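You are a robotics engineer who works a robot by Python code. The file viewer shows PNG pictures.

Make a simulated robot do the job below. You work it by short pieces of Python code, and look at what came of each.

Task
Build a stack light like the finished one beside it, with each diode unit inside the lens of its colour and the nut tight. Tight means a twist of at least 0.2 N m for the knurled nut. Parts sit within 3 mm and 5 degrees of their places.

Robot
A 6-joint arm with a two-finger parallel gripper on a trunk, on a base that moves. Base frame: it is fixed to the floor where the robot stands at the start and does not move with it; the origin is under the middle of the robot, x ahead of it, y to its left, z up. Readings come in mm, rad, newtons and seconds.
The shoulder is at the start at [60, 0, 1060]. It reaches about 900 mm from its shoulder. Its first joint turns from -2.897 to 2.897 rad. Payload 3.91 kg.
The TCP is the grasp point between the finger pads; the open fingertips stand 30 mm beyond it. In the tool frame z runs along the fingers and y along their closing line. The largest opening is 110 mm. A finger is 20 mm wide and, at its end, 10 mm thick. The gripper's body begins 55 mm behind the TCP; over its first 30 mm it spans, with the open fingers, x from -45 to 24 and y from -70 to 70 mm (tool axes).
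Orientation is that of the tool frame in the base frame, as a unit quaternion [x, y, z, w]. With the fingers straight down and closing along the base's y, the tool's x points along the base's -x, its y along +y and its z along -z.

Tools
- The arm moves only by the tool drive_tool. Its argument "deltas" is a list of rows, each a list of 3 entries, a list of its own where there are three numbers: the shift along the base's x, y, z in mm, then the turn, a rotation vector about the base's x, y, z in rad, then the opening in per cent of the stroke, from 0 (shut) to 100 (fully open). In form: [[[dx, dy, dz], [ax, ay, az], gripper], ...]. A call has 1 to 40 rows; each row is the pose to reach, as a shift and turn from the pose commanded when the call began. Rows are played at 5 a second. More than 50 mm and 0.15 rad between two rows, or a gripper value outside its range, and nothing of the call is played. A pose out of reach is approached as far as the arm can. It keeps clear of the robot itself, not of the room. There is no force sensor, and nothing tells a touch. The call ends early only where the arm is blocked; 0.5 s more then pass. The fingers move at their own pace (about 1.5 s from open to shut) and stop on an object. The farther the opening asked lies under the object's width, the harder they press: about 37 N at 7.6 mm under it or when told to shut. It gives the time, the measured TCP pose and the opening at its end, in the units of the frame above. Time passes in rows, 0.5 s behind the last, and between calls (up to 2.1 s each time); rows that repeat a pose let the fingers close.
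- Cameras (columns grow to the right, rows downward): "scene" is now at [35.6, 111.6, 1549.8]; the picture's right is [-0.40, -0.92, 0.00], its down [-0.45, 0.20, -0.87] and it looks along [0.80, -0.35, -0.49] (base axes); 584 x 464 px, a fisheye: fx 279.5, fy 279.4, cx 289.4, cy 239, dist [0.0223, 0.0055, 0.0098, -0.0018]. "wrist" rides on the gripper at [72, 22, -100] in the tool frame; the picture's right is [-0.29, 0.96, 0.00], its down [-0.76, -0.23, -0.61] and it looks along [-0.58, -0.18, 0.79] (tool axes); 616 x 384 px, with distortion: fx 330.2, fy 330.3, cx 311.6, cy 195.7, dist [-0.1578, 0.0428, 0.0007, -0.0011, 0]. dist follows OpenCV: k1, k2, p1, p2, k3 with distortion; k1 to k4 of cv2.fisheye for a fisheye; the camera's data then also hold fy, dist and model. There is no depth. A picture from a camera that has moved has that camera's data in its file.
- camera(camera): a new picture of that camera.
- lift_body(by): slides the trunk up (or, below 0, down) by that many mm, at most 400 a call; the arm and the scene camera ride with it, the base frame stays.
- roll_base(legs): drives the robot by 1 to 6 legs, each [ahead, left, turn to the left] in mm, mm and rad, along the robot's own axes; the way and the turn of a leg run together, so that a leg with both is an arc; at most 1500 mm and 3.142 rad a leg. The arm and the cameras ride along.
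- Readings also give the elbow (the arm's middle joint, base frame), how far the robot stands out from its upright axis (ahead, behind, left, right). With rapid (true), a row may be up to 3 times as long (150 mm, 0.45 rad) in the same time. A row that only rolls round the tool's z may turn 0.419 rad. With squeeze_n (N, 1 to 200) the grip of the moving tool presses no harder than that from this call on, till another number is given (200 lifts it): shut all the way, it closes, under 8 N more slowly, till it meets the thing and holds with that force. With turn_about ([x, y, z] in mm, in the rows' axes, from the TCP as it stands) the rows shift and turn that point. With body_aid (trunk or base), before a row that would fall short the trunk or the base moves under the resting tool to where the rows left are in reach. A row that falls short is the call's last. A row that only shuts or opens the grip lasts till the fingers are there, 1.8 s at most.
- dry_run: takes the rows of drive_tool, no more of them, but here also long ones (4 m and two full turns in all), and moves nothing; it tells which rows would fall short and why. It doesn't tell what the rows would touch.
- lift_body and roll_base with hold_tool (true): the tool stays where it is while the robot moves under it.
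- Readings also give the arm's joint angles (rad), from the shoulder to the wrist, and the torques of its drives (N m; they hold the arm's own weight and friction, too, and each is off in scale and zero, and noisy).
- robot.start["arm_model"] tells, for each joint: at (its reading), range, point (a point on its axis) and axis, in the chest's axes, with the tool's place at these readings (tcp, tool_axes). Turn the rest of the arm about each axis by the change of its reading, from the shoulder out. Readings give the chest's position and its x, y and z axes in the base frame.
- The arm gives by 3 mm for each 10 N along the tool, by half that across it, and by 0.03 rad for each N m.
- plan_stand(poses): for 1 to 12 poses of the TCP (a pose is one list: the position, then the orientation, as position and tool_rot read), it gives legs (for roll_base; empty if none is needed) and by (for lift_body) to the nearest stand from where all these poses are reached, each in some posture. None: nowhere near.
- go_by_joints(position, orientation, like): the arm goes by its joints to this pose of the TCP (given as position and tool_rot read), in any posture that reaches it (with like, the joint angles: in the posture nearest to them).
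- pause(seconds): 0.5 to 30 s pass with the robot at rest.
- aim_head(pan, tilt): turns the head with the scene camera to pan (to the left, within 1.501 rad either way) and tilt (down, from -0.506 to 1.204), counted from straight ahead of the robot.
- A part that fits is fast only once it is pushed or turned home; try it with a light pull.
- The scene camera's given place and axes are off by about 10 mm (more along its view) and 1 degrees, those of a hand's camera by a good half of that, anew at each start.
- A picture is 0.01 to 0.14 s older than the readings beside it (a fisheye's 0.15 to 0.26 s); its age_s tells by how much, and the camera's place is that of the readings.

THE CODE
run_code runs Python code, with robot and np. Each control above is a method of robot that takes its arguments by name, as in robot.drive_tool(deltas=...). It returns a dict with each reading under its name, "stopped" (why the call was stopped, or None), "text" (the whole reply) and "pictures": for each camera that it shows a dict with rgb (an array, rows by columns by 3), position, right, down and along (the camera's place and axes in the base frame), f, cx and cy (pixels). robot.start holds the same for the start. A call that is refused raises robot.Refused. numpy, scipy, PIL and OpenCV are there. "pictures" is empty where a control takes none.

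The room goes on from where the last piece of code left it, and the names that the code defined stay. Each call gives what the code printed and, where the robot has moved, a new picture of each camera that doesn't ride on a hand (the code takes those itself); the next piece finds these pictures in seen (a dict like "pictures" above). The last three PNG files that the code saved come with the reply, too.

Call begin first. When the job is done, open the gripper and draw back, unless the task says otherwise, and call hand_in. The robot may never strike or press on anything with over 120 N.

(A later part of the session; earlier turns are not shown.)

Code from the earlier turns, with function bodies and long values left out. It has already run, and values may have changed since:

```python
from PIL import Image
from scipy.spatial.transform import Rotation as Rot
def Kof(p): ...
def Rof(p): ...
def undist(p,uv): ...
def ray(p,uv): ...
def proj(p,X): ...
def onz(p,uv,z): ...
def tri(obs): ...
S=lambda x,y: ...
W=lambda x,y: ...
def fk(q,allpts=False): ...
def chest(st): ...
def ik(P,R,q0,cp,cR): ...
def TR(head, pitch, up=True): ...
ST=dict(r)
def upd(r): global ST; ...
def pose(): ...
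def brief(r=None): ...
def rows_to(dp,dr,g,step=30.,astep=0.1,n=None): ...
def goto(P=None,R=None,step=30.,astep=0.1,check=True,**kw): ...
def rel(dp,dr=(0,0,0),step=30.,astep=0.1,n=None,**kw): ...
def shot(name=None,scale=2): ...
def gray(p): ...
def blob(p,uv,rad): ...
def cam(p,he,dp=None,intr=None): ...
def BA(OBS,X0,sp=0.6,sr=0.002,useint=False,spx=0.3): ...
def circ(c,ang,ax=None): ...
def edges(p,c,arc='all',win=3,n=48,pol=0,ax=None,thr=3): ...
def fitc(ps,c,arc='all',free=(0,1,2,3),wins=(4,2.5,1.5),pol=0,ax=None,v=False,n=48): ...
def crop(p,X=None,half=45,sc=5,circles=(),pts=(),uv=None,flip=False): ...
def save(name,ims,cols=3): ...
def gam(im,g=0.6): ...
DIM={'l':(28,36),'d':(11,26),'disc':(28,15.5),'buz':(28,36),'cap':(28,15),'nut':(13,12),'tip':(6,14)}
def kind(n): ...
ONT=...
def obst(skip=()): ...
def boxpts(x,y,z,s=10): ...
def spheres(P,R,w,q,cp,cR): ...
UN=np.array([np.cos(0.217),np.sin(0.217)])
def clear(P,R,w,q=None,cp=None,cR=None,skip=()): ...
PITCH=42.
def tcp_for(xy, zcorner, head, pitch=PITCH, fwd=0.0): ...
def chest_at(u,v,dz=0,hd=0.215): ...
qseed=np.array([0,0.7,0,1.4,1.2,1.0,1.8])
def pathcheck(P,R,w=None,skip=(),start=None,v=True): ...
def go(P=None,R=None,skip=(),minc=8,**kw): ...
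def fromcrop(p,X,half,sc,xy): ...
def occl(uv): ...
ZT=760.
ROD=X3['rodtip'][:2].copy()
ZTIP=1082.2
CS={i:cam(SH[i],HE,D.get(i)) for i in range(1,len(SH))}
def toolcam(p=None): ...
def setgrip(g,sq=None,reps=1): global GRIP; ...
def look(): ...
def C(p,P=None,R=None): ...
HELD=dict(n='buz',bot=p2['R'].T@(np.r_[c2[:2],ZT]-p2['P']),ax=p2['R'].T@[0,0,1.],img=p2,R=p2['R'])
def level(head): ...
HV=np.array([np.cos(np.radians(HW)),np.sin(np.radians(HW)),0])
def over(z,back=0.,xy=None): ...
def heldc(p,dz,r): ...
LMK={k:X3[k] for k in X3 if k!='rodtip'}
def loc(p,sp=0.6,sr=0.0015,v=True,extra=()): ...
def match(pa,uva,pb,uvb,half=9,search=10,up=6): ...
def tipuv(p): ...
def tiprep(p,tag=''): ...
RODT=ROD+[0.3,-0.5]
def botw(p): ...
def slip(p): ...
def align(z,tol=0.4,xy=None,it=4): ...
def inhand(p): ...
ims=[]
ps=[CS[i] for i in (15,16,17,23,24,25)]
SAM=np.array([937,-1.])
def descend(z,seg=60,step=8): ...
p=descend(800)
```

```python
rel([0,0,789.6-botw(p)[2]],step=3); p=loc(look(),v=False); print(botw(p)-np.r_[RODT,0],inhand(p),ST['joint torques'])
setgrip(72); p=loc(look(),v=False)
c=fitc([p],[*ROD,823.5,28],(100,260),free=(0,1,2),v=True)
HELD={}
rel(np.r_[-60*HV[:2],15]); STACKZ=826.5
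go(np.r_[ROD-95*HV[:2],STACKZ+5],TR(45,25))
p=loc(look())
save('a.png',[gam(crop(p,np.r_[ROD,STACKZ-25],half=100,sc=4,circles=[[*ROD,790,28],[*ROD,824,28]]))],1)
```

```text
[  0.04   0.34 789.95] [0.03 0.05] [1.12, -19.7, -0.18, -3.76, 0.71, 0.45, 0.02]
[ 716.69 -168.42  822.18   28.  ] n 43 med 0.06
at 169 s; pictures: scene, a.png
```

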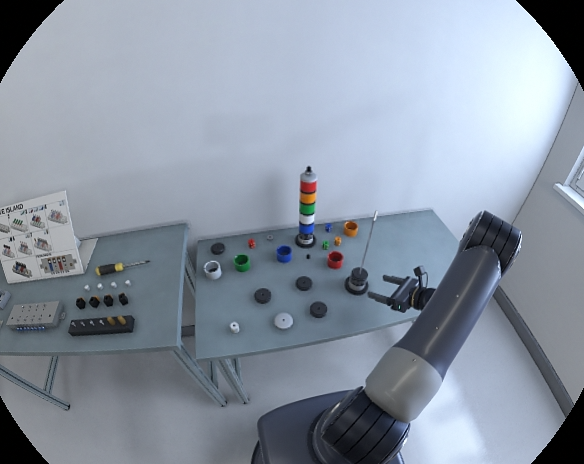

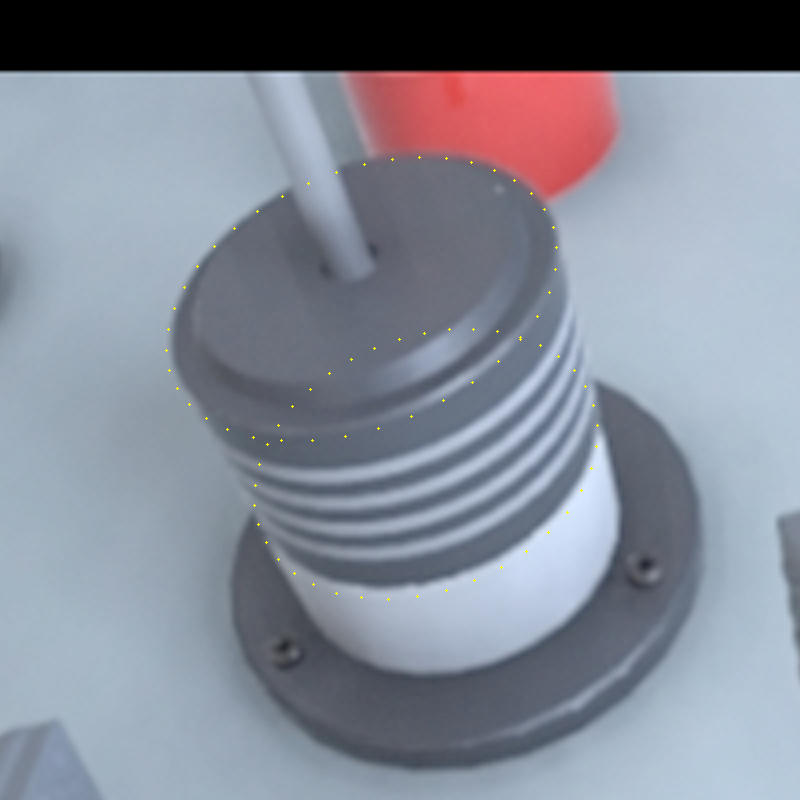

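```python
def options(n,cp,cR,Hs=range(0,151,15),pitch=PITCH):
    ok=[]
    for H in Hs:
        P,R=tcp_for(ONT[n],ZT+(2 if kind(n) in('disc','cap','nut','tip') else 5),H,pitch,fwd=1)
        cl=1e9; em=0; q=qseed
        for dz in (0,150,380):
            q,e=ik(P+[0,0,dz],R,q,cp,cR); em=max(em,e)
            cl=min(cl,clear(P+[0,0,dz],R,2*DIM[kind(n)][0]+16,q,cp,cR,skip=(n,'table'))[0][0])
            if em>1 or q[6]<0 or q[3]<0.35: em=9; break
        if em<1 and cl>5: ok.append((H,round(cl)))
    return ok
for u,v in [(180,-100),(185,-250),(185,-400),(185,-520)]:
    cp_,cR_=chest_at(u,v)
    print('---',u,v,[ (z,ik(*tcp_for(ROD,z,45,fwd=2),qseed,cp_,cR_)[0].round(1).tolist()) for z in (830,1130)])
    for n in ('bd','gd','od','ol','rl','bl','d4','wl','rd'): print(n,options(n,cp_,cR_))
```

```text
--- 180 -100 [(830, [0.8, 0.9, 0.0, 1.7, 1.3, 0.9, 0.7]), (1130, [0.8, 0.4, 0.0, 1.5, 0.9, 1.3, 1.5])]
bd []
gd []
od []
ol []
rl []
bl [(0, 24), (30, 29), (45, 27), (60, 20), (75, 8)]
d4 [(60, 7)]
wl [(0, 32), (15, 29), (45, 16)]
rd [(45, 8), (60, 17)]
--- 185 -250 [(830, [0.5, 0.8, 0.0, 2.0, 1.8, 0.7, 0.4]), (1130, [0.5, 0.1, 0.0, 1.8, 0.9, 1.0, 1.7])]
bd []
gd []
od [(60, 11), (75, 12)]
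ol [(30, 23), (45, 30), (60, 33)]
rl [(105, 15)]
bl [(0, 24), (15, 28), (45, 27), (60, 20), (75, 6)]
d4 []
wl [(0, 32), (15, 29), (30, 25)]
rd [(45, 8), (60, 17)]
--- 185 -400 [(830, [0.0, 0.8, 0.0, 2.1, 2.4, 0.7, 0.2]), (1130, [0.0, -0.0, 0.0, 1.9, 0.7, 0.7, 2.1])]
bd []
gd [(75, 6), (105, 12)]
od [(45, 8), (60, 11), (75, 12)]
ol [(30, 24), (45, 30), (60, 33), (75, 34)]
rl [(105, 19), (120, 10)]
bl [(0, 24), (15, 28), (45, 27)]
d4 []
wl []
rd []
--- 185 -520 [(830, [-0.4, 0.8, 0.0, 2.1, 2.9, 0.6, 0.1]), (1130, [-0.4, 0.1, 0.0, 1.8, 0.3, 0.5, 2.7])]
bd []
gd [(75, 6), (105, 12)]
od [(45, 8), (60, 11), (75, 12)]
ol [(0, 7), (30, 24), (45, 30), (60, 33), (75, 34)]
rl [(105, 19), (120, 10), (135, 10)]
bl [(0, 24), (15, 28), (30, 29)]
d4 []
wl []
rd []
at 169 s; pictures: none, as the robot has not moved
```

```python
cp_,cR_=chest_at(190,-380)
for pt in (42,55,70):
  for H in range(15,125,10):
    P,R=tcp_for(ONT['bd'],ZT+6,H,pt,fwd=1); q,e=ik(P,R,qseed,cp_,cR_)
    print(pt,H,round(e,1),q.round(1),clear(P,R,36,q,cp_,cR_,skip=('bd','table'))[:3])
```

```text
42 15 0.0 [-0.1  1.3  0.   1.1  0.5 -0.1  2.7] [(-46.6, 'fore', 'rod'), (9.1, 'body', 'sample'), (10.9, 'body', 'gd')]
42 25 0.0 [-0.1  1.3  0.   1.1  2.2  0.1  0.8] [(-25.4, 'fore', 'rod'), (8.6, 'body', 'ol'), (10.9, 'body', 'gd')]
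42 35 0.0 [-0.   1.3  0.   1.1  1.7  0.3  1.2] [(-4.1, 'fore', 'rod'), (0.9, 'body', 'ol'), (10.9, 'body', 'od')]
42 45 0.0 [0.  1.3 0.  1.  1.4 0.4 1.3] [(0.9, 'body', 'ol'), (10.9, 'body', 'od'), (12.5, 'finger', 'ol')]
42 55 0.0 [0.1 1.3 0.  0.9 1.3 0.6 1.3] [(0.9, 'body', 'ol'), (12.3, 'body', 'od'), (14.6, 'finger', 'ol')]
42 65 0.0 [0.1 1.4 0.  0.8 1.1 0.8 1.3] [(0.9, 'body', 'ol'), (18.2, 'finger', 'ol'), (18.7, 'body', 'od')]
42 75 0.0 [0.1 1.5 0.  0.6 1.  1.  1.4] [(0.9, 'body', 'ol'), (11.1, 'body', 'wall'), (20.7, 'finger', 'ol')]
42 85 0.0 [0.1 1.6 0.  0.4 0.9 1.2 1.4] [(0.1, 'body', 'wall'), (0.9, 'body', 'ol'), (22.3, 'finger', 'ol')]
42 95 2.3 [0.1 1.7 0.  0.  0.8 1.4 1.4] [(-9.3, 'body', 'wall'), (0.9, 'body', 'ol'), (14.8, 'cam', 'wall')]
42 105 22.2 [0.1 1.7 0.  0.  0.8 1.5 1.3] [(-19.7, 'body', 'wall'), (-4.4, 'wrist', 'wall'), (0.9, 'body', 'ol')]
42 115 41.6 [0.1 1.7 0.  0.  0.8 1.5 1.2] [(-36.7, 'body', 'wall'), (-33.3, 'wrist', 'wall'), (-3.2, 'cam', 'wall')]
55 15 14.2 [-0.1  1.3  0.   1.   0.2  0.3  3. ] [(-26.3, 'fore', 'rod'), (8.9, 'body', 'sample'), (23.3, 'finger', 'ol')]
55 25 0.0 [-0.1  1.3  0.   1.   0.3  0.3  2.8] [(-22.4, 'fore', 'rod'), (13.6, 'body', 'sample'), (19.6, 'body', 'ol')]
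55 35 0.0 [-0.   1.3  0.   0.9  0.5  0.4  2.3] [(-9.0, 'fore', 'rod'), (19.6, 'body', 'ol'), (20.5, 'body', 'sample')]
55 45 0.0 [-0.   1.3  0.   0.9  0.7  0.5  2.1] [(4.7, 'fore', 'rod'), (19.6, 'body', 'ol'), (24.0, 'finger', 'ol')]
55 55 0.0 [0.  1.3 0.  0.8 0.7 0.7 1.9] [(14.4, 'fore', 'rod'), (19.6, 'body', 'ol'), (21.1, 'cam', 'wall')]
55 65 0.0 [0.  1.4 0.  0.7 0.7 0.8 1.7] [(11.6, 'body', 'wall'), (17.5, 'cam', 'wall'), (19.6, 'body', 'ol')]
55 75 0.0 [0.1 1.4 0.  0.6 0.7 1.  1.6] [(2.1, 'body', 'wall'), (14.4, 'cam', 'wall'), (19.6, 'body', 'ol')]
55 85 0.0 [0.1 1.5 0.  0.4 0.7 1.2 1.6] [(-5.8, 'body', 'wall'), (11.9, 'cam', 'wall'), (19.6, 'body', 'ol')]
55 95 0.0 [0.1 1.7 0.  0.1 0.6 1.4 1.5] [(-11.8, 'body', 'wall'), (10.0, 'cam', 'wall'), (13.4, 'fore', 'wall')]
55 105 14.3 [0.1 1.7 0.  0.  0.6 1.5 1.4] [(-19.1, 'body', 'wall'), (-2.6, 'wrist', 'wall'), (8.8, 'cam', 'wall')]
55 115 29.1 [0.1 1.7 0.  0.  0.6 1.5 1.2] [(-33.6, 'body', 'wall'), (-24.3, 'wrist', 'wall'), (5.5, 'cam', 'wall')]
70 15 24.0 [-0.1  1.4  0.   0.7  0.1  0.7  3. ] [(-15.6, 'fore', 'rod'), (-5.1, 'cam', 'wall'), (8.9, 'body', 'sample')]
70 25 0.0 [-0.1  1.4  0.   0.7  0.1  0.8  3. ] [(-21.7, 'fore', 'rod'), (-8.4, 'cam', 'wall'), (13.4, 'body', 'sample')]
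70 35 0.0 [-0.1  1.4  0.   0.6  0.2  0.8  2.7] [(-16.3, 'fore', 'rod'), (-10.4, 'cam', 'wall'), (14.5, 'body', 'sample')]
70 45 0.0 [-0.1  1.4  0.   0.6  0.2  0.9  2.5] [(-11.9, 'fore', 'rod'), (-11.1, 'cam', 'wall'), (14.1, 'body', 'wall')]
70 55 0.0 [-0.   1.4  0.   0.5  0.3  0.9  2.3] [(-10.5, 'cam', 'wall'), (-9.3, 'fore', 'rod'), (4.8, 'body', 'wall')]
70 65 0.0 [-0.   1.4  0.   0.5  0.3  1.   2.1] [(-8.5, 'cam', 'wall'), (-6.2, 'fore', 'rod'), (-2.9, 'body', 'wall')]
70 75 0.0 [-0.   1.5  0.   0.4  0.3  1.1  1.9] [(-8.9, 'body', 'wall'), (-5.3, 'cam', 'wall'), (-3.8, 'fore', 'rod')]
70 85 0.0 [-0.   1.6  0.   0.2  0.3  1.3  1.8] [(-12.9, 'body', 'wall'), (-1.7, 'fore', 'rod'), (-1.0, 'cam', 'wall')]
70 95 0.6 [-0.   1.7  0.   0.   0.4  1.4  1.7] [(-14.9, 'body', 'wall'), (-0.1, 'fore', 'rod'), (4.5, 'cam', 'wall')]
70 105 9.1 [-0.   1.7  0.   0.   0.4  1.4  1.5] [(-18.1, 'body', 'wall'), (-0.1, 'wrist', 'wall'), (0.1, 'fore', 'rod')]
70 115 17.5 [-0.   1.7  0.   0.   0.3  1.5  1.3] [(-28.8, 'body', 'wall'), (-12.2, 'wrist', 'wall'), (-0.8, 'fore', 'rod')]
at 169 s; pictures: none, as the robot has not moved
```

```python
for i,uvs in ((23,[(400,55),(600,17)]),(18,[(400,45),(600,97)]),(24,[(330,148),(430,162)])):
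    print([ (onz(CS[i],uv,ZT)[:2]@UN).round() for uv in uvs])
def XY(u,v): return np.array([u*UN[0]-v*UN[1],u*UN[1]+v*UN[0]])
def UV(xy): return np.array([xy[0]*UN[0]+xy[1]*UN[1],-xy[0]*UN[1]+xy[1]*UN[0]])
STG={'ol':XY(640,-640),'rl':XY(790,-610),'od':XY(700,-530),'gd':XY(790,-480),'bd':XY(770,-400)}
keep=dict(ONT); ONT.update(STG)
for u,v in((180,-100),(185,-450)):
    for n in STG: print(u,v,n,STG[n],options(n,*chest_at(u,v),Hs=range(-30,91,15)))
ONT=keep
```

```text
[np.float64(1093.0), np.float64(1079.0)]
[np.float64(999.0), np.float64(1001.0)]
[np.float64(1010.0), np.float64(1010.0)]
180 -100 ol [ 762.78 -487.2 ] [(-30, 36), (-15, 36), (0, 36), (15, 36)]
180 -100 rl [ 902.81 -425.61] [(-15, 11), (0, 13)]
180 -100 od [ 797.69 -366.86] [(-15, 36), (0, 36), (15, 14)]
180 -100 gd [ 874.82 -298.66] [(-15, 20), (0, 10), (15, 10), (30, 11), (45, 12)]
180 -100 bd [ 838.06 -224.84] [(30, 12), (45, 29), (60, 26)]
185 -450 ol [ 762.78 -487.2 ] [(15, 36), (30, 36), (45, 36), (60, 36), (75, 36), (90, 36)]
185 -450 rl [ 902.81 -425.61] [(-30, 18), (-15, 11), (15, 10), (30, 26), (45, 20), (60, 11), (75, 22), (90, 36)]
185 -450 od [ 797.69 -366.86] [(-30, 36), (60, 7), (75, 8), (90, 7)]
185 -450 gd [ 874.82 -298.66] [(-15, 22), (0, 10), (30, 11), (45, 12), (90, 9)]
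185 -450 bd [ 838.06 -224.84] [(30, 12), (45, 29), (60, 26), (75, 16), (90, 10)]
at 169 s; pictures: none, as the robot has not moved
```

```python
STG={'ol':XY(770,-630),'rl':XY(580,-560),'od':XY(800,-530),'gd':XY(800,-440)}
keep=dict(ONT); ONT.update(STG)
for u,v in((180,-100),(185,-430)):
    for n in STG: print(u,v,n,STG[n],options(n,*chest_at(u,v),Hs=range(-30,91,15)))
ONT=keep
P,R=pose(); go(np.r_[P[:2],1180],TR(45,42))
go((600,-200,1200),TR(45,42))
def base_to(u,v):
    cp,cR=chest(ST); d=cR.T@(np.r_[XY(u,v),cp[2]]-cp); hd=np.arctan2(cR[1,0],cR[0,0])
    r=upd(robot.roll_base(legs=[[float(d[0]),float(d[1]),0.]])); print(r['stopped'],'at',UV(chest(ST)[0]),ST['robot x, y, heading'])
base_to(180,-430)
p=look(); pl=loc(p)
Image.fromarray(p['rgb']).resize((1232,768),Image.LANCZOS).save('w.png')
```

```text
180 -100 ol [ 887.58 -449.44] [(-15, 36), (0, 36)]
180 -100 rl [ 686.97 -421.99] [(-30, 36), (-15, 36), (0, 36), (15, 36), (30, 36), (45, 36)]
180 -100 od [ 895.35 -345.33] [(-15, 33), (0, 36), (15, 24)]
180 -100 gd [ 875.97 -257.44] [(0, 15), (15, 34), (30, 36), (45, 26)]
185 -430 ol [ 887.58 -449.44] [(-30, 33), (15, 36), (30, 36), (45, 36), (60, 36), (75, 36), (90, 36)]
185 -430 rl [ 686.97 -421.99] [(45, 36), (60, 36), (75, 36), (90, 36)]
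185 -430 od [ 895.35 -345.33] [(-30, 17), (-15, 33), (15, 24)]
185 -430 gd [ 875.97 -257.44] [(0, 15), (30, 36), (45, 26), (60, 13), (75, 10), (90, 10)]
None at [ 181.3 -429.4] [268.3, -384.1, 0.22]
loc ['d1', 'd2', 'd3', 'cap', 'wd', 'gd', 'od'] [-0.37  0.33  0.  ] [1.11 0.29 1.  ] rms 0.3 sd [0.61 0.47 0.53]
at 176 s; pictures: scene, w.png
```

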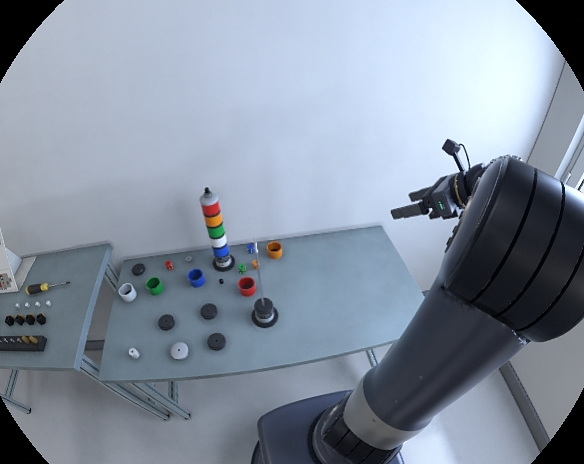

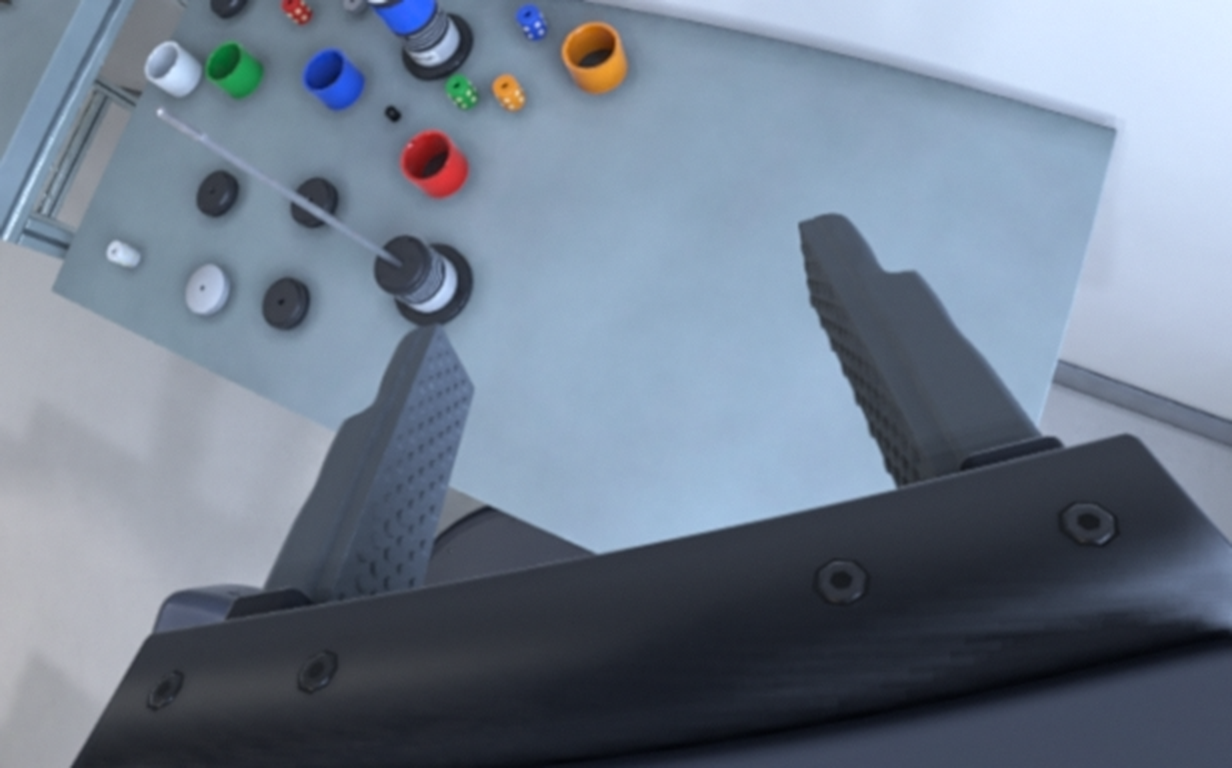

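```python
RIM={'l':(36,28,(100,260),0),'d':(26.5,11,(100,260),0),'disc':(12.3,28,(110,250),0),'cap':(11,28,(110,250),0)}
ZC={'l':6,'d':4,'disc':2.5,'cap':2.5}
def fitpart(p,n,xy,v=True,free=(0,1),wins=(6,4,2.5,1.5)):
    dz,r,arc,pol=RIM[kind(n)]; return fitc([p],[*xy,ZT+dz,r],arc,free=free,pol=pol,v=v,wins=wins)
def show(p,n,c,half=100,sc=3):
    k=kind(n); cs=[c[:4],[c[0],c[1],c[2]-RIM[k][0],c[3]]]
    if k=='l': cs.append([*c[:3],24])
    else: cs.append([c[0],c[1],c[2]-RIM[k][0]+DIM[k][1],3.5])
    return gam(crop(p,c[:3],half=half,sc=sc,circles=cs),0.75)
DIM['d']=(11,26.5); DIM['disc']=(28,15); DIM['cap']=(28,14.6)
def approach(n,H,via=None,above=50,fwd=2,op=None):
    k=kind(n); P,R=tcp_for(ONT[n],ZT+ZC[k],H,fwd=fwd)
    if via is not None: go(np.r_[P[:2],via],R)
    setgrip((op or 2*DIM[k][0]+18)/1.1)
    go(P+[0,0,above],R); p=look(); c=fitpart(p,n,ONT[n]); print('moved by',c[:2]-ONT[n])
    return p,c
def grasp(n,H,p,c,sq=15,fwd=2,minc=4):
    global HELD
    k=kind(n); P,R=tcp_for(c[:2],ZT+ZC[k],H,fwd=fwd)
    w=pathcheck(P,R,skip=(n,'table')); print('clear',w[:2]); assert w[0][0]>minc
    rel(P-p['P']+[0,0,6],Rot.from_matrix(R@p['R'].T).as_rotvec(),step=15)
    p1=look(); c1=fitpart(p1,n,c[:2]); P,R=tcp_for(c1[:2],ZT+ZC[k],H,fwd=fwd); print('last step',P-p1['P'])
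    rel(P-p1['P'],step=4)
    setgrip(0,sq); p2=look(); c2=fitpart(p2,n,c1[:2]); cz=fitpart(p2,n,c2[:2],free=(0,1,2),wins=(2,1.5),v=False)
    HELD=dict(n=n,bot=p2['R'].T@(np.r_[c2[:2],ZT]-p2['P']),ax=p2['R'].T@[0,0,1.],img=p2,rim=RIM[k],h=DIM[k][1],r=DIM[k][0])
    print('width',ST['gripper_width'],'bot',HELD['bot'],'z by size',(cz[2]-c2[2]).round(2),'corner z',(p2['P']+p2['R']@[-10,0,30])[2]-ZT)
    del ONT[n]
    rel([0,0,20],step=7); p3=look(); print('inhand',inhand(p3))
    return [show(p,n,c),show(p2,n,c2),show(p3,n,np.array(heldc(p3,*RIM[k][:2])))]
go((780,-420,1150),TR(60,42))
p,c=approach('ol',60,via=1000); save('a.png',[show(p,'ol',c)],1); Image.fromarray(p['rgb']).save('w.png')
```

```text
[ 988.25 -186.88  796.     28.  ] n 48 med 0.12
moved by [ 1.31 -0.12]
at 183 s; pictures: scene, a.png, w.png
```

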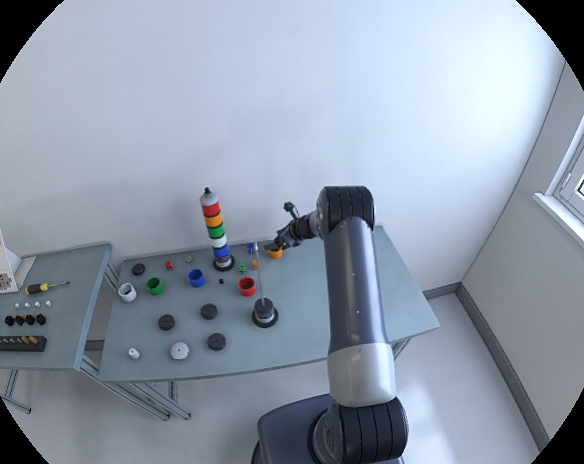

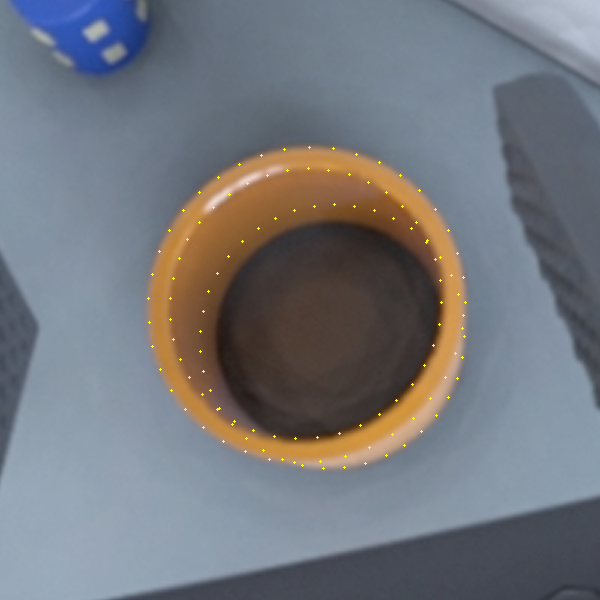

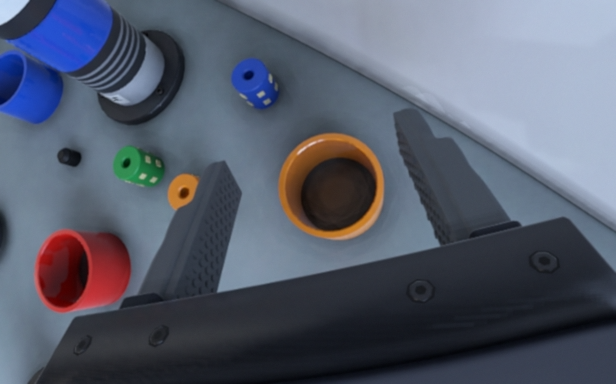

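```python
ims=grasp('ol',60,p,c)
def stage(xy,H,via=880):
    global HELD
    n=HELD['n']; P,R=pose(); go(np.r_[P[:2],via],R,minc=4)
    R=level(H); P=np.r_[xy,ZT]-R@HELD['bot']
    go(np.r_[P[:2],via],R); go(P+[0,0,12],R); p=look()
    rel([0,0,ZT+0.2-botw(p)[2]],step=3); p=look(); print('set down',botw(p),inhand(p))
    setgrip((2*HELD['r']+16)/1.1); p=look(); c=fitpart(p,n,xy); ONT[n]=c[:2].copy(); HELD={}
    LMK.pop(n,None)
    rel([0,0,70],step=15)
    return show(p,n,c)
ims.append(stage(STG['ol'],30))
print(options('od',*chest(ST)))
P,R=pose(); go(np.r_[P[:2],900],R)
p,c=approach('od',70,via=900); fitpart(p,'od',c[:2],free=(0,1,3)); ims.append(show(p,'od',c)); save('a.png',ims,3)
```

```text
clear ((32.8, 'finger', 'od'), 1.0638676203802934e-11)
[ 987.79 -186.79  796.     28.  ] n 48 med 0.07
last step [ 0.17  0.46 -6.2 ]
[ 989.29 -186.87  796.     28.  ] n 48 med 0.06
width 55.2 bot [-14.59   0.59  32.04] z by size -0.28 corner z 4.7807964029151435
inhand [ 0.   -0.04]
set down [ 884.87 -448.74  760.17] [-0.02  0.05]
[ 884.44 -448.63  796.     28.  ] n 48 med 0.05
[(45, 8), (60, 11), (75, 17), (90, 24)]
[ 920.31 -123.78  786.5    11.  ] n 46 med 0.25
moved by [0.88 0.69]
[ 920.24 -124.89  786.5    11.95] n 48 med 0.04
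at 206 s; pictures: scene, a.png
```

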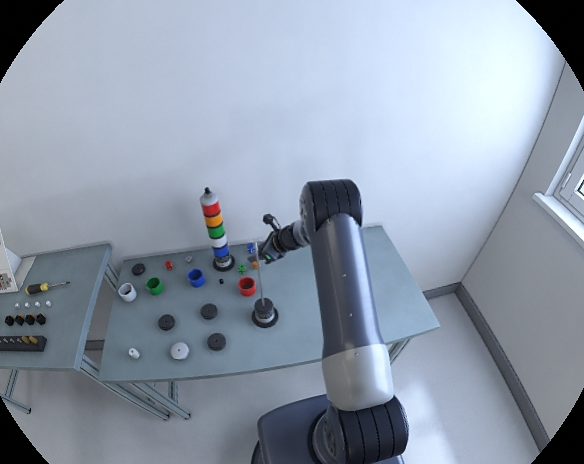

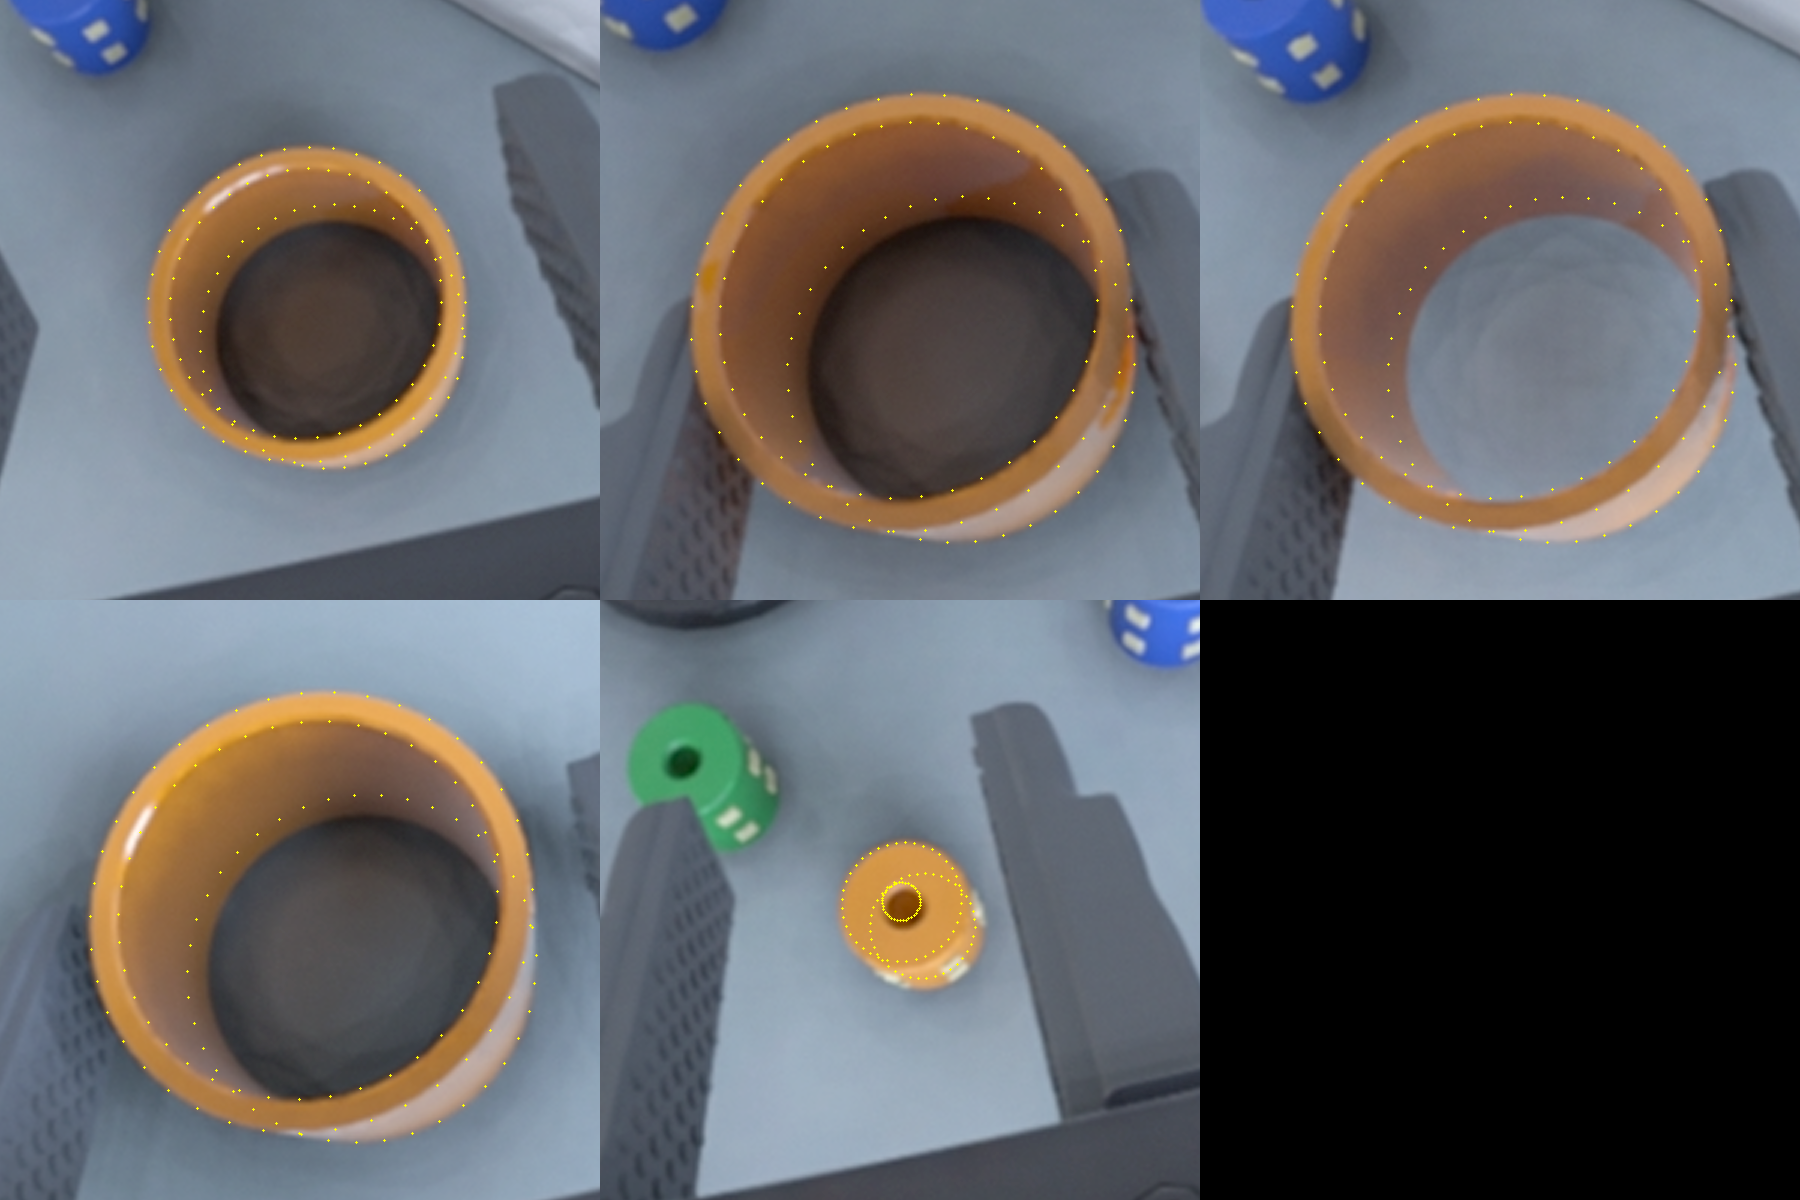

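```python
RIM['d']=(26.5,12,(100,260),0); DIM['d']=(12,26.5)
c=fitpart(p,'od',c[:2]); ims=grasp('od',70,p,c)[1:]
ims.append(stage(STG['od'],30))
print(options('gd',*chest(ST),Hs=range(45,125,10)))
P,R=pose(); go(np.r_[P[:2],900],R)
p,c=approach('gd',95,via=900); ims.append(show(p,'gd',c)); save('a.png',ims,2)
```

```text
[ 920.24 -124.94  786.5    12.  ] n 48 med 0.05
clear ((12.8, 'finger', 'gd'), 8.039244228708184e-13)
[ 920.01 -124.88  786.5    12.  ] n 48 med 0.17
last step [-0.01  0.34 -4.18]
[ 920.62 -124.33  786.5    12.  ] n 45 med 0.16
width 23.2 bot [-15.73   0.45  32.17] z by size -3.33 corner z 5.705921300348791
inhand [-0.2  -0.14]
set down [ 894.96 -343.56  761.55] [-0.01 -0.03]
[ 893.9  -344.05  786.5    12.  ] n 48 med 0.08
[(75, 10), (85, 15), (95, 15), (105, 12)]
[898.64 -75.29 786.5   12.  ] n 48 med 0.33
moved by [0.   0.11]
at 227 s; pictures: scene, a.png
```

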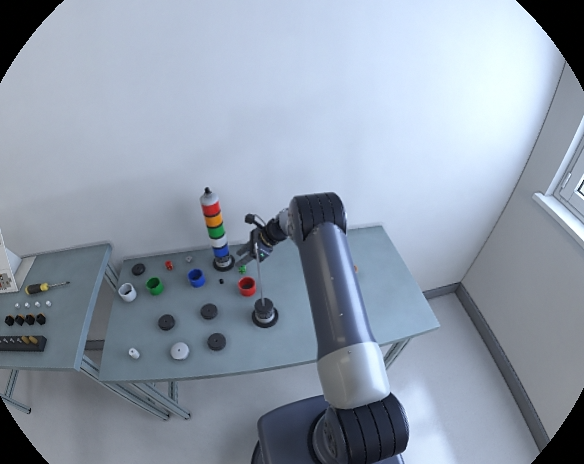

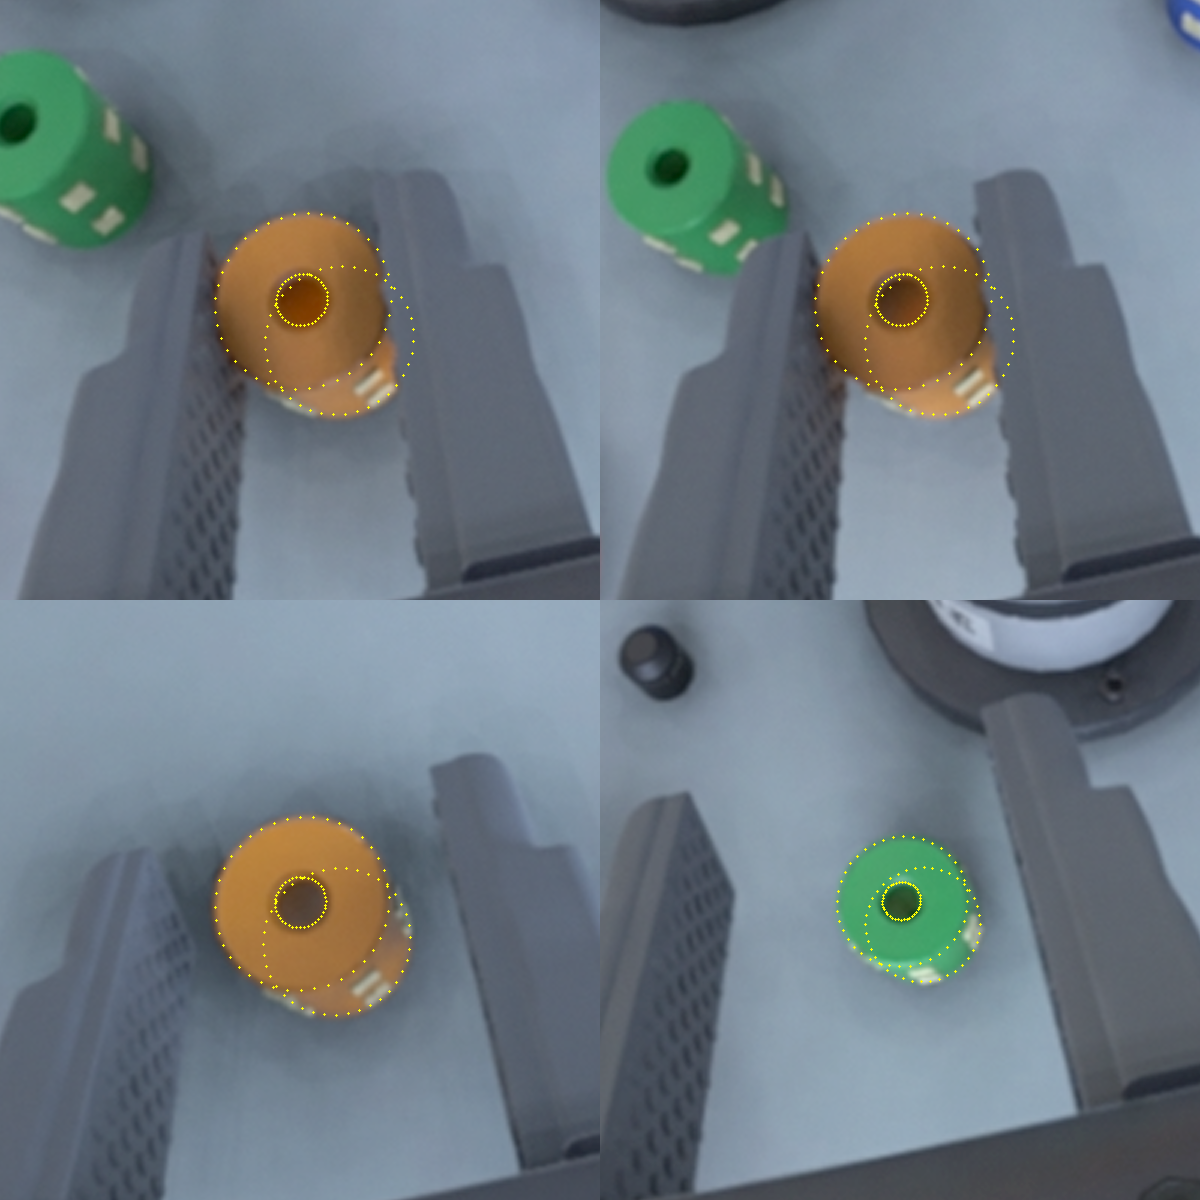

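```python
ims=grasp('gd',95,p,c)[2:]
rel([0,0,30]); P,R=pose(); go(P+[20,-110,20],R)
ims.append(stage(STG['gd'],35))
print(options('rl',*chest(ST),Hs=range(75,135,10)))
P,R=pose(); go(np.r_[P[:2],900],R); go(np.r_[850,-230,900],TR(110,42))
p,c=approach('rl',110,via=900); ims.append(show(p,'rl',c)); save('a.png',ims,3)
```

```text
clear ((13.7, 'finger', 'sflange'), 2.2566270088862344e-11)
[900.23 -75.65 786.5   12.  ] n 48 med 0.08
last step [ 0.24 -0.18 -4.17]
[898.17 -74.6  786.5   12.  ] n 43 med 0.13
width 22.7 bot [-14.46   0.47  31.85] z by size -2.68 corner z 4.5533187674407145
inhand [ 0.04 -0.01]
set down [ 876.36 -255.45  760.98] [0.03 0.21]
[ 877.41 -254.22  786.5    12.  ] n 48 med 0.09
[(95, 8), (105, 19), (115, 25), (125, 30)]
[ 819.4  -102.72  796.     28.  ] n 48 med 0.1
moved by [ 2.81 -3.44]
at 251 s; pictures: scene, a.png
```

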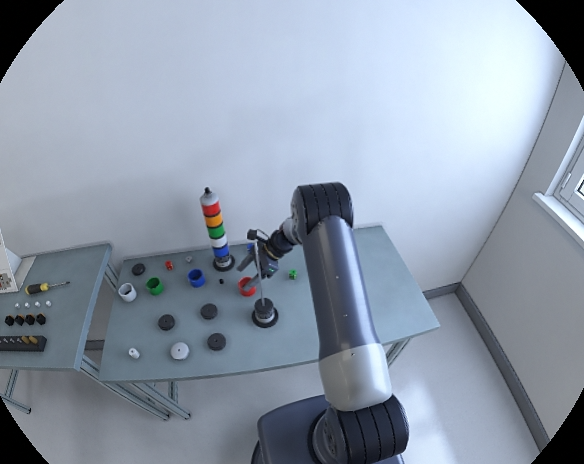

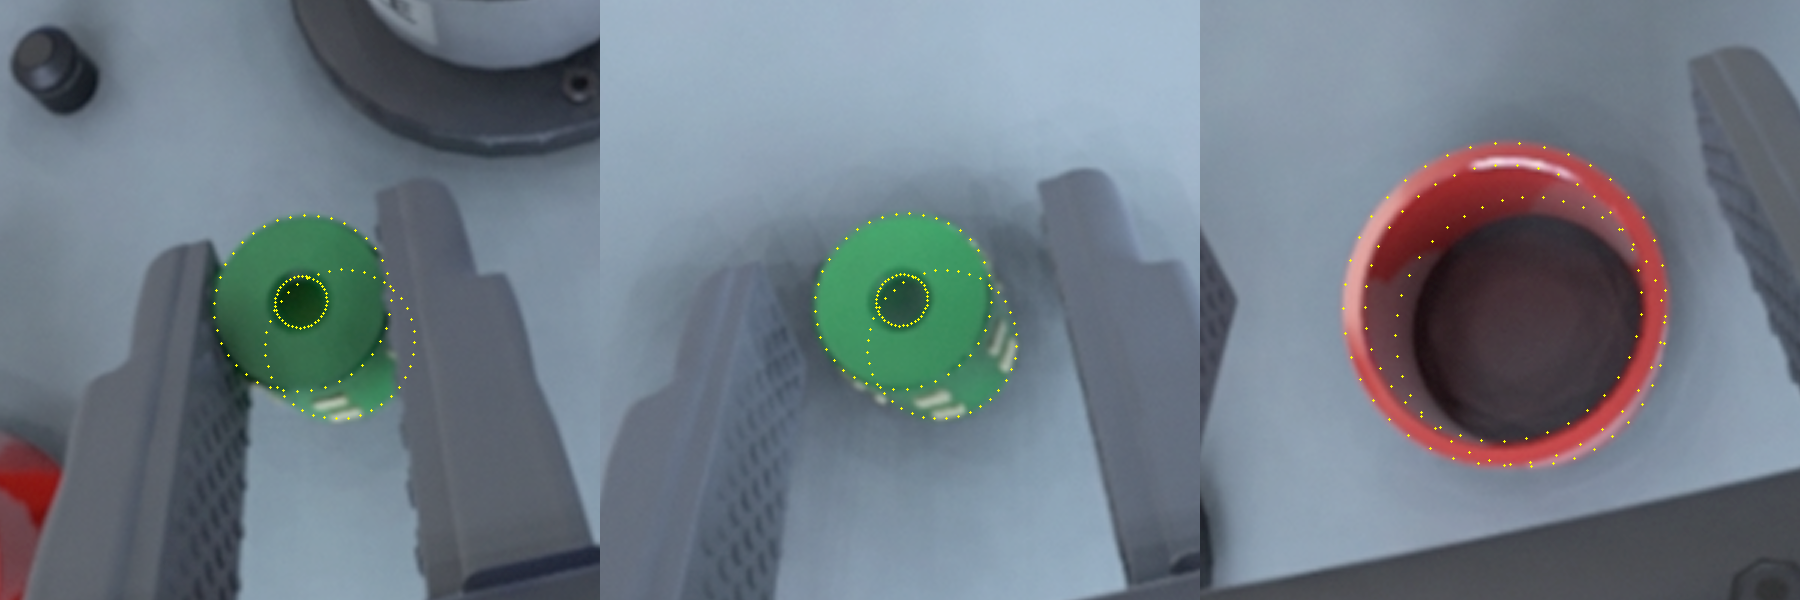

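```python
_sph=spheres
def spheres(P,R,w,q,cp,cR):
    o=_sph(P,R,w,q,cp,cR)
    if HELD and HELD.get('model',True):
        b=P+R@HELD['bot']; ring=circ([0,0,0,HELD['r']],np.linspace(0,6.28,16))
        o['held']=(np.vstack([b+ring+[0,0,z] for z in (0,HELD['h']/2,HELD['h'])]+[b[None]]),0)
    return o
ims=grasp('rl',110,p,c)[2:]
rel([0,0,60]); go(np.r_[850,-280,900],TR(100,42)); go(np.r_[780,-380,900],TR(70,42))
ims.append(stage(STG['rl'],60))
print(options('bd',*chest(ST),Hs=range(35,95,10)))
P,R=pose(); go(np.r_[P[:2],900],R); go(np.r_[880,-300,900],TR(55,42))
p,c=approach('bd',55,via=900); ims.append(show(p,'bd',c)); save('a.png',ims,3)
```

```text
clear ((24.7, 'finger', 'flange'), 1.0456098008786988e-12)
[ 819.05 -102.89  796.     28.  ] n 48 med 0.04
last step [ 0.6   0.37 -7.07]
[ 819.18 -102.92  796.     28.  ] n 48 med 0.07
width 54.9 bot [-16.27   0.59  32.13] z by size 0.1 corner z 6.084151986364418
inhand [-0.01 -0.06]
set down [ 686.38 -421.72  760.66] [-0.08  0.02]
[ 685.55 -421.2   796.     28.  ] n 48 med 0.06
[(35, 8), (45, 27), (55, 24), (65, 22)]
[999.97 -95.23 786.5   12.  ] n 48 med 0.11
moved by [0.9  0.88]
at 279 s; pictures: scene, a.png
```

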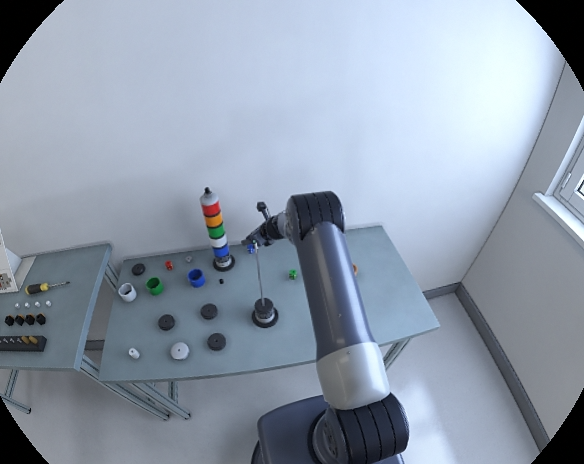

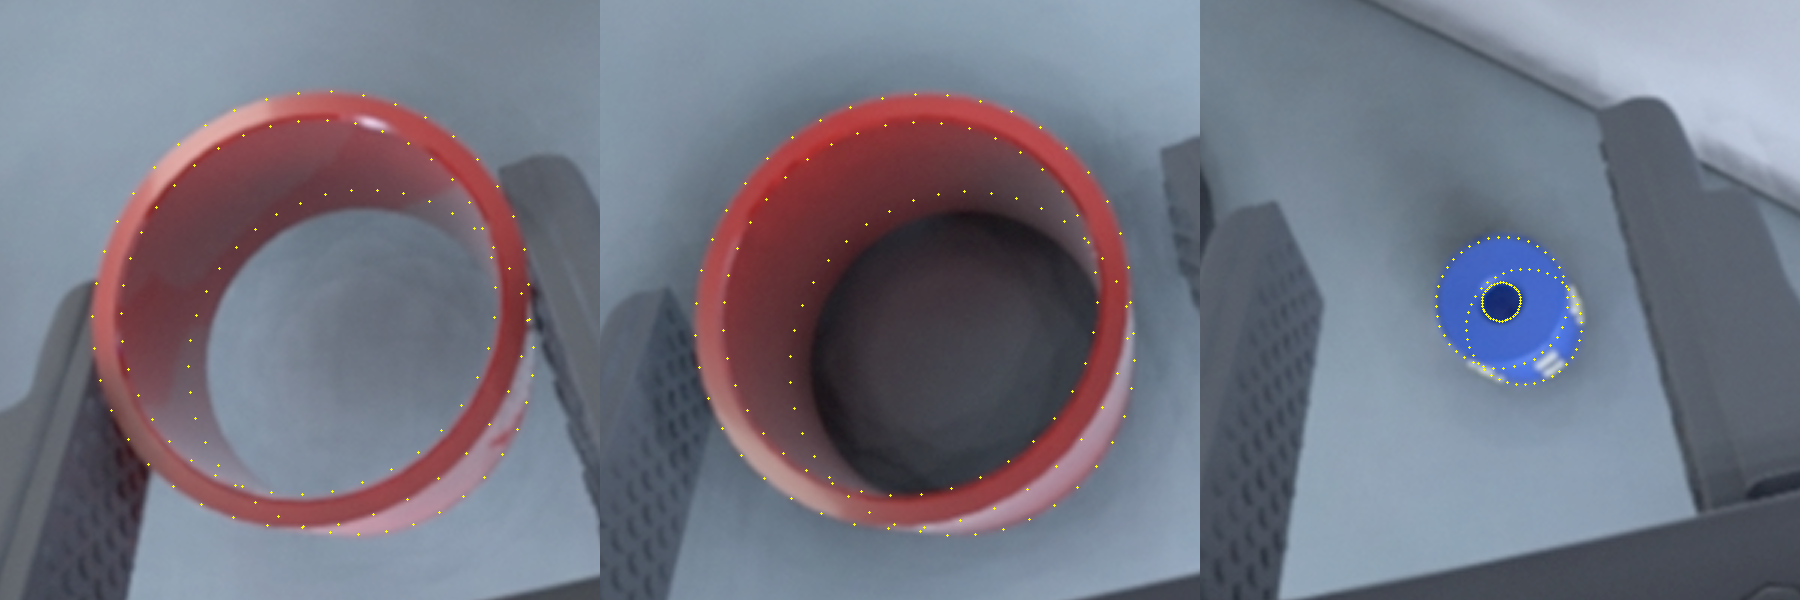

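```python
ims=grasp('bd',55,p,c)[1:]
rel([0,0,60]); go(np.r_[880,-300,950],TR(55,42)); go((640,-540,1200),TR(45,42))
base_to(180,-110)
def beside():
    back=HELD['r']+15
    P,R=over(ZTIP-HELD['h']+6,back); go(np.r_[P[:2],1170],R); go(P,R)
    p=look(); pl=loc(p); uv,mx=tipuv(pl); X=onz(pl,uv,ZTIP)
    print('tip',uv,round(mx,2),'vs RODT',X[:2]-RODT,'inhand',inhand(p))
    return pl,X,crop(pl,np.r_[RODT,ZTIP],half=30,sc=10,circles=[[*X,2.2],[*X[:2],ZTIP-1,3]],pts=[np.r_[RODT,ZTIP]])
pl,X,im=beside(); ims.append(im); save('a.png',ims,3); Image.fromarray(pl['rgb']).save('w.png')
```

```text
clear ((21.3, 'finger', 'wall'), 1.2854350308145576e-11)
[999.81 -95.48 786.5   12.  ] n 48 med 0.2
last step [ 0.25  0.1  -7.42]
[999.99 -95.34 786.5   12.  ] n 48 med 0.22
width 23.1 bot [-15.29   0.31  30.47] z by size 0.02 corner z 4.243753437554346
inhand [-0.05 -0.16]
None at [ 177.52 -113.99] [195.0, -73.8, 0.225]
loc ['d2', 'd3', 'cap', 'wd'] [-0.24  0.24  0.05] [ 0.37  0.56 -0.14] rms 0.04 sd [0.46 0.42 0.5 ]
tip [302.31 108.33] 0.84 vs RODT [ 0.42 -0.08] inhand [-0.11 -0.11]
at 298 s; pictures: scene, a.png, w.png
```

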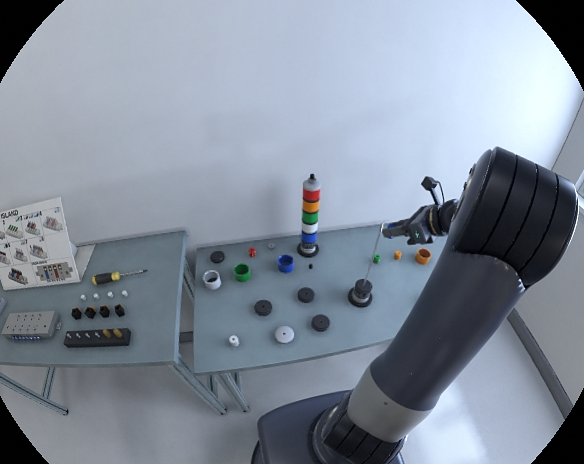

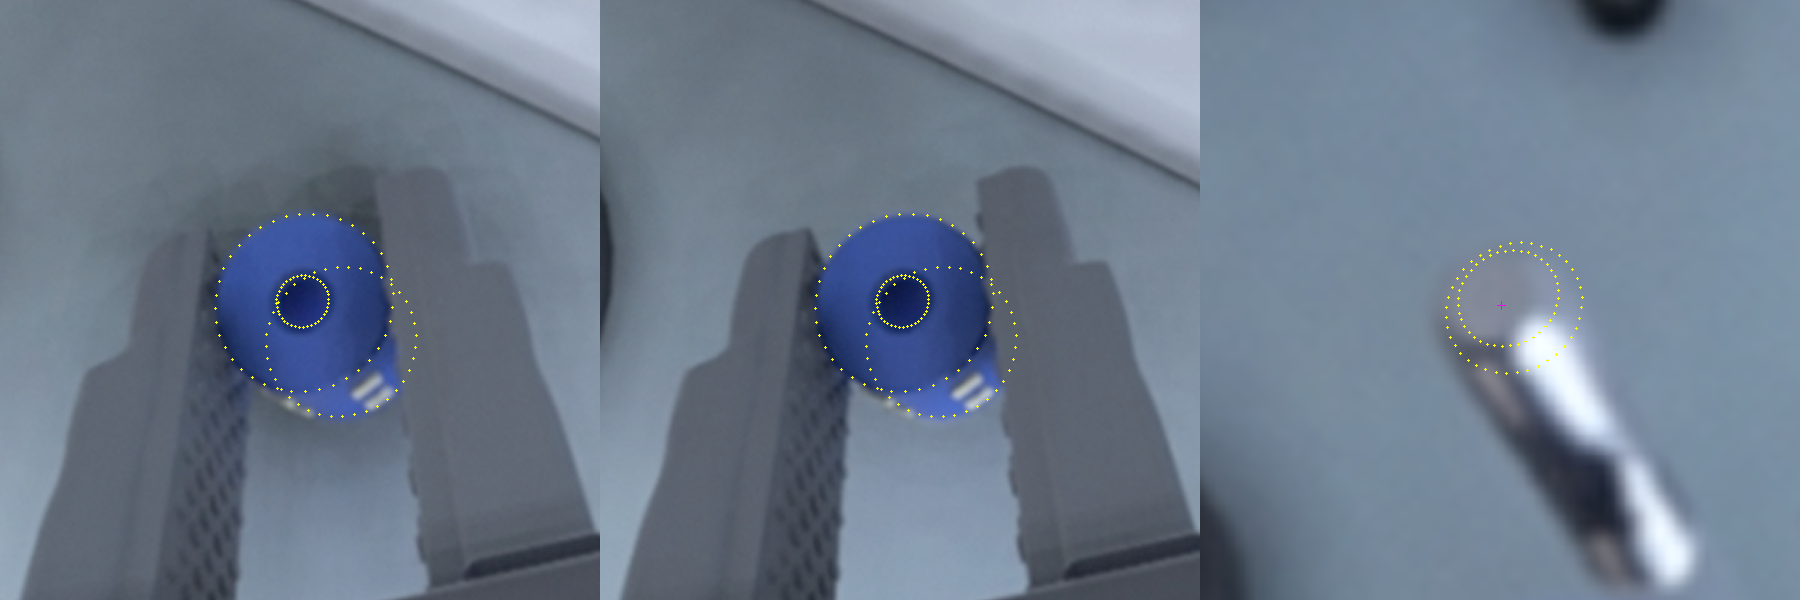

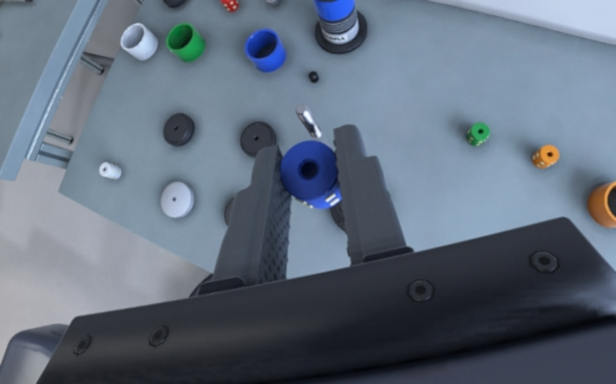

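```python
def addmark(p,n,z=786.7):
    X=np.r_[ONT[n],z]; b=blob(p,proj(p,X),3.2*330/np.linalg.norm(X-p['position'])); LMK[n]=onz(p,b,z); print(n,LMK[n],LMK[n][:2]-ONT[n])
for n in('gd','od'): addmark(pl,n)
def heldimg(p,extra=()):
    dz,r=HELD['rim'][:2]; return gam(crop(p,heldc(p,dz,r)[:3],half=100,sc=3,circles=[heldc(p,dz,r),*extra]),0.75)
def thread(pl,X,steps=(-6,-6,-10)):
    b=botw(pl); tgt=(X[:2]+RODT)/2; a=pl['R']@HELD['ax']; tilt=np.cross(a,[0,0,1.]); print('tilt',tilt*1e3)
    rel([0,0,ZTIP+4.5-b[2]],step=12); rel(np.r_[tgt-b[:2],0],step=10)
    p=loc(look(),v=False); e=RODT-botw(p)[:2]; print('err over tip',e,botw(p)[2]-ZTIP)
    if np.linalg.norm(e)>0.7:
        rel(np.r_[e*0.65,0]); p=loc(look(),v=False); e=RODT-botw(p)[:2]; print('err over tip',e,botw(p)[2]-ZTIP)
    ims=[]; ok=True
    for dz in steps:
        z0=botw(p)[2]; rel([0,0,dz],step=2.5); p=loc(look(),v=False); ih=inhand(p)
        print(botw(p)-np.r_[RODT,ZTIP],'inhand',ih,ST['joint torques']); ims.append(heldimg(p,[[*RODT,ZTIP,2.2]]))
        if np.linalg.norm(ih)>0.7 or (botw(p)[2]-z0-dz)>2.5: print('RESISTS'); ok=False; break
    return ok,ims
ok,ims=thread(pl,X,(-6,-6,-10,-12)); save('a.png',ims,2)
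```

```text
gd [ 876.9 -254.6  786.7] [-0.51 -0.38]
od [ 894.15 -343.85  786.7 ] [0.25 0.19]
tilt [-6.26 -5.8   0.  ]
err over tip [-0.23  0.04] 5.238710736728535
[-0.81  0.21 -0.36] inhand [-0.11 -0.12] [0.39, -13.66, -0.41, -6.27, 0.66, 0.27, 0.03]
[ 0.41  0.22 -6.68] inhand [-0.12 -0.11] [-0.01, -13.45, -0.09, -6.39, 0.63, 0.24, 0.04]
[ -0.49   0.77 -16.8 ] inhand [-0.12 -0.11] [0.45, -13.0, -0.12, -5.69, 0.65, 0.14, 0.0]
[ -0.03   0.43 -28.25] inhand [-0.12 -0.1 ] [0.43, -13.37, 0.01, -5.97, 0.54, 0.15, 0.04]
at 307 s; pictures: scene, a.png
```

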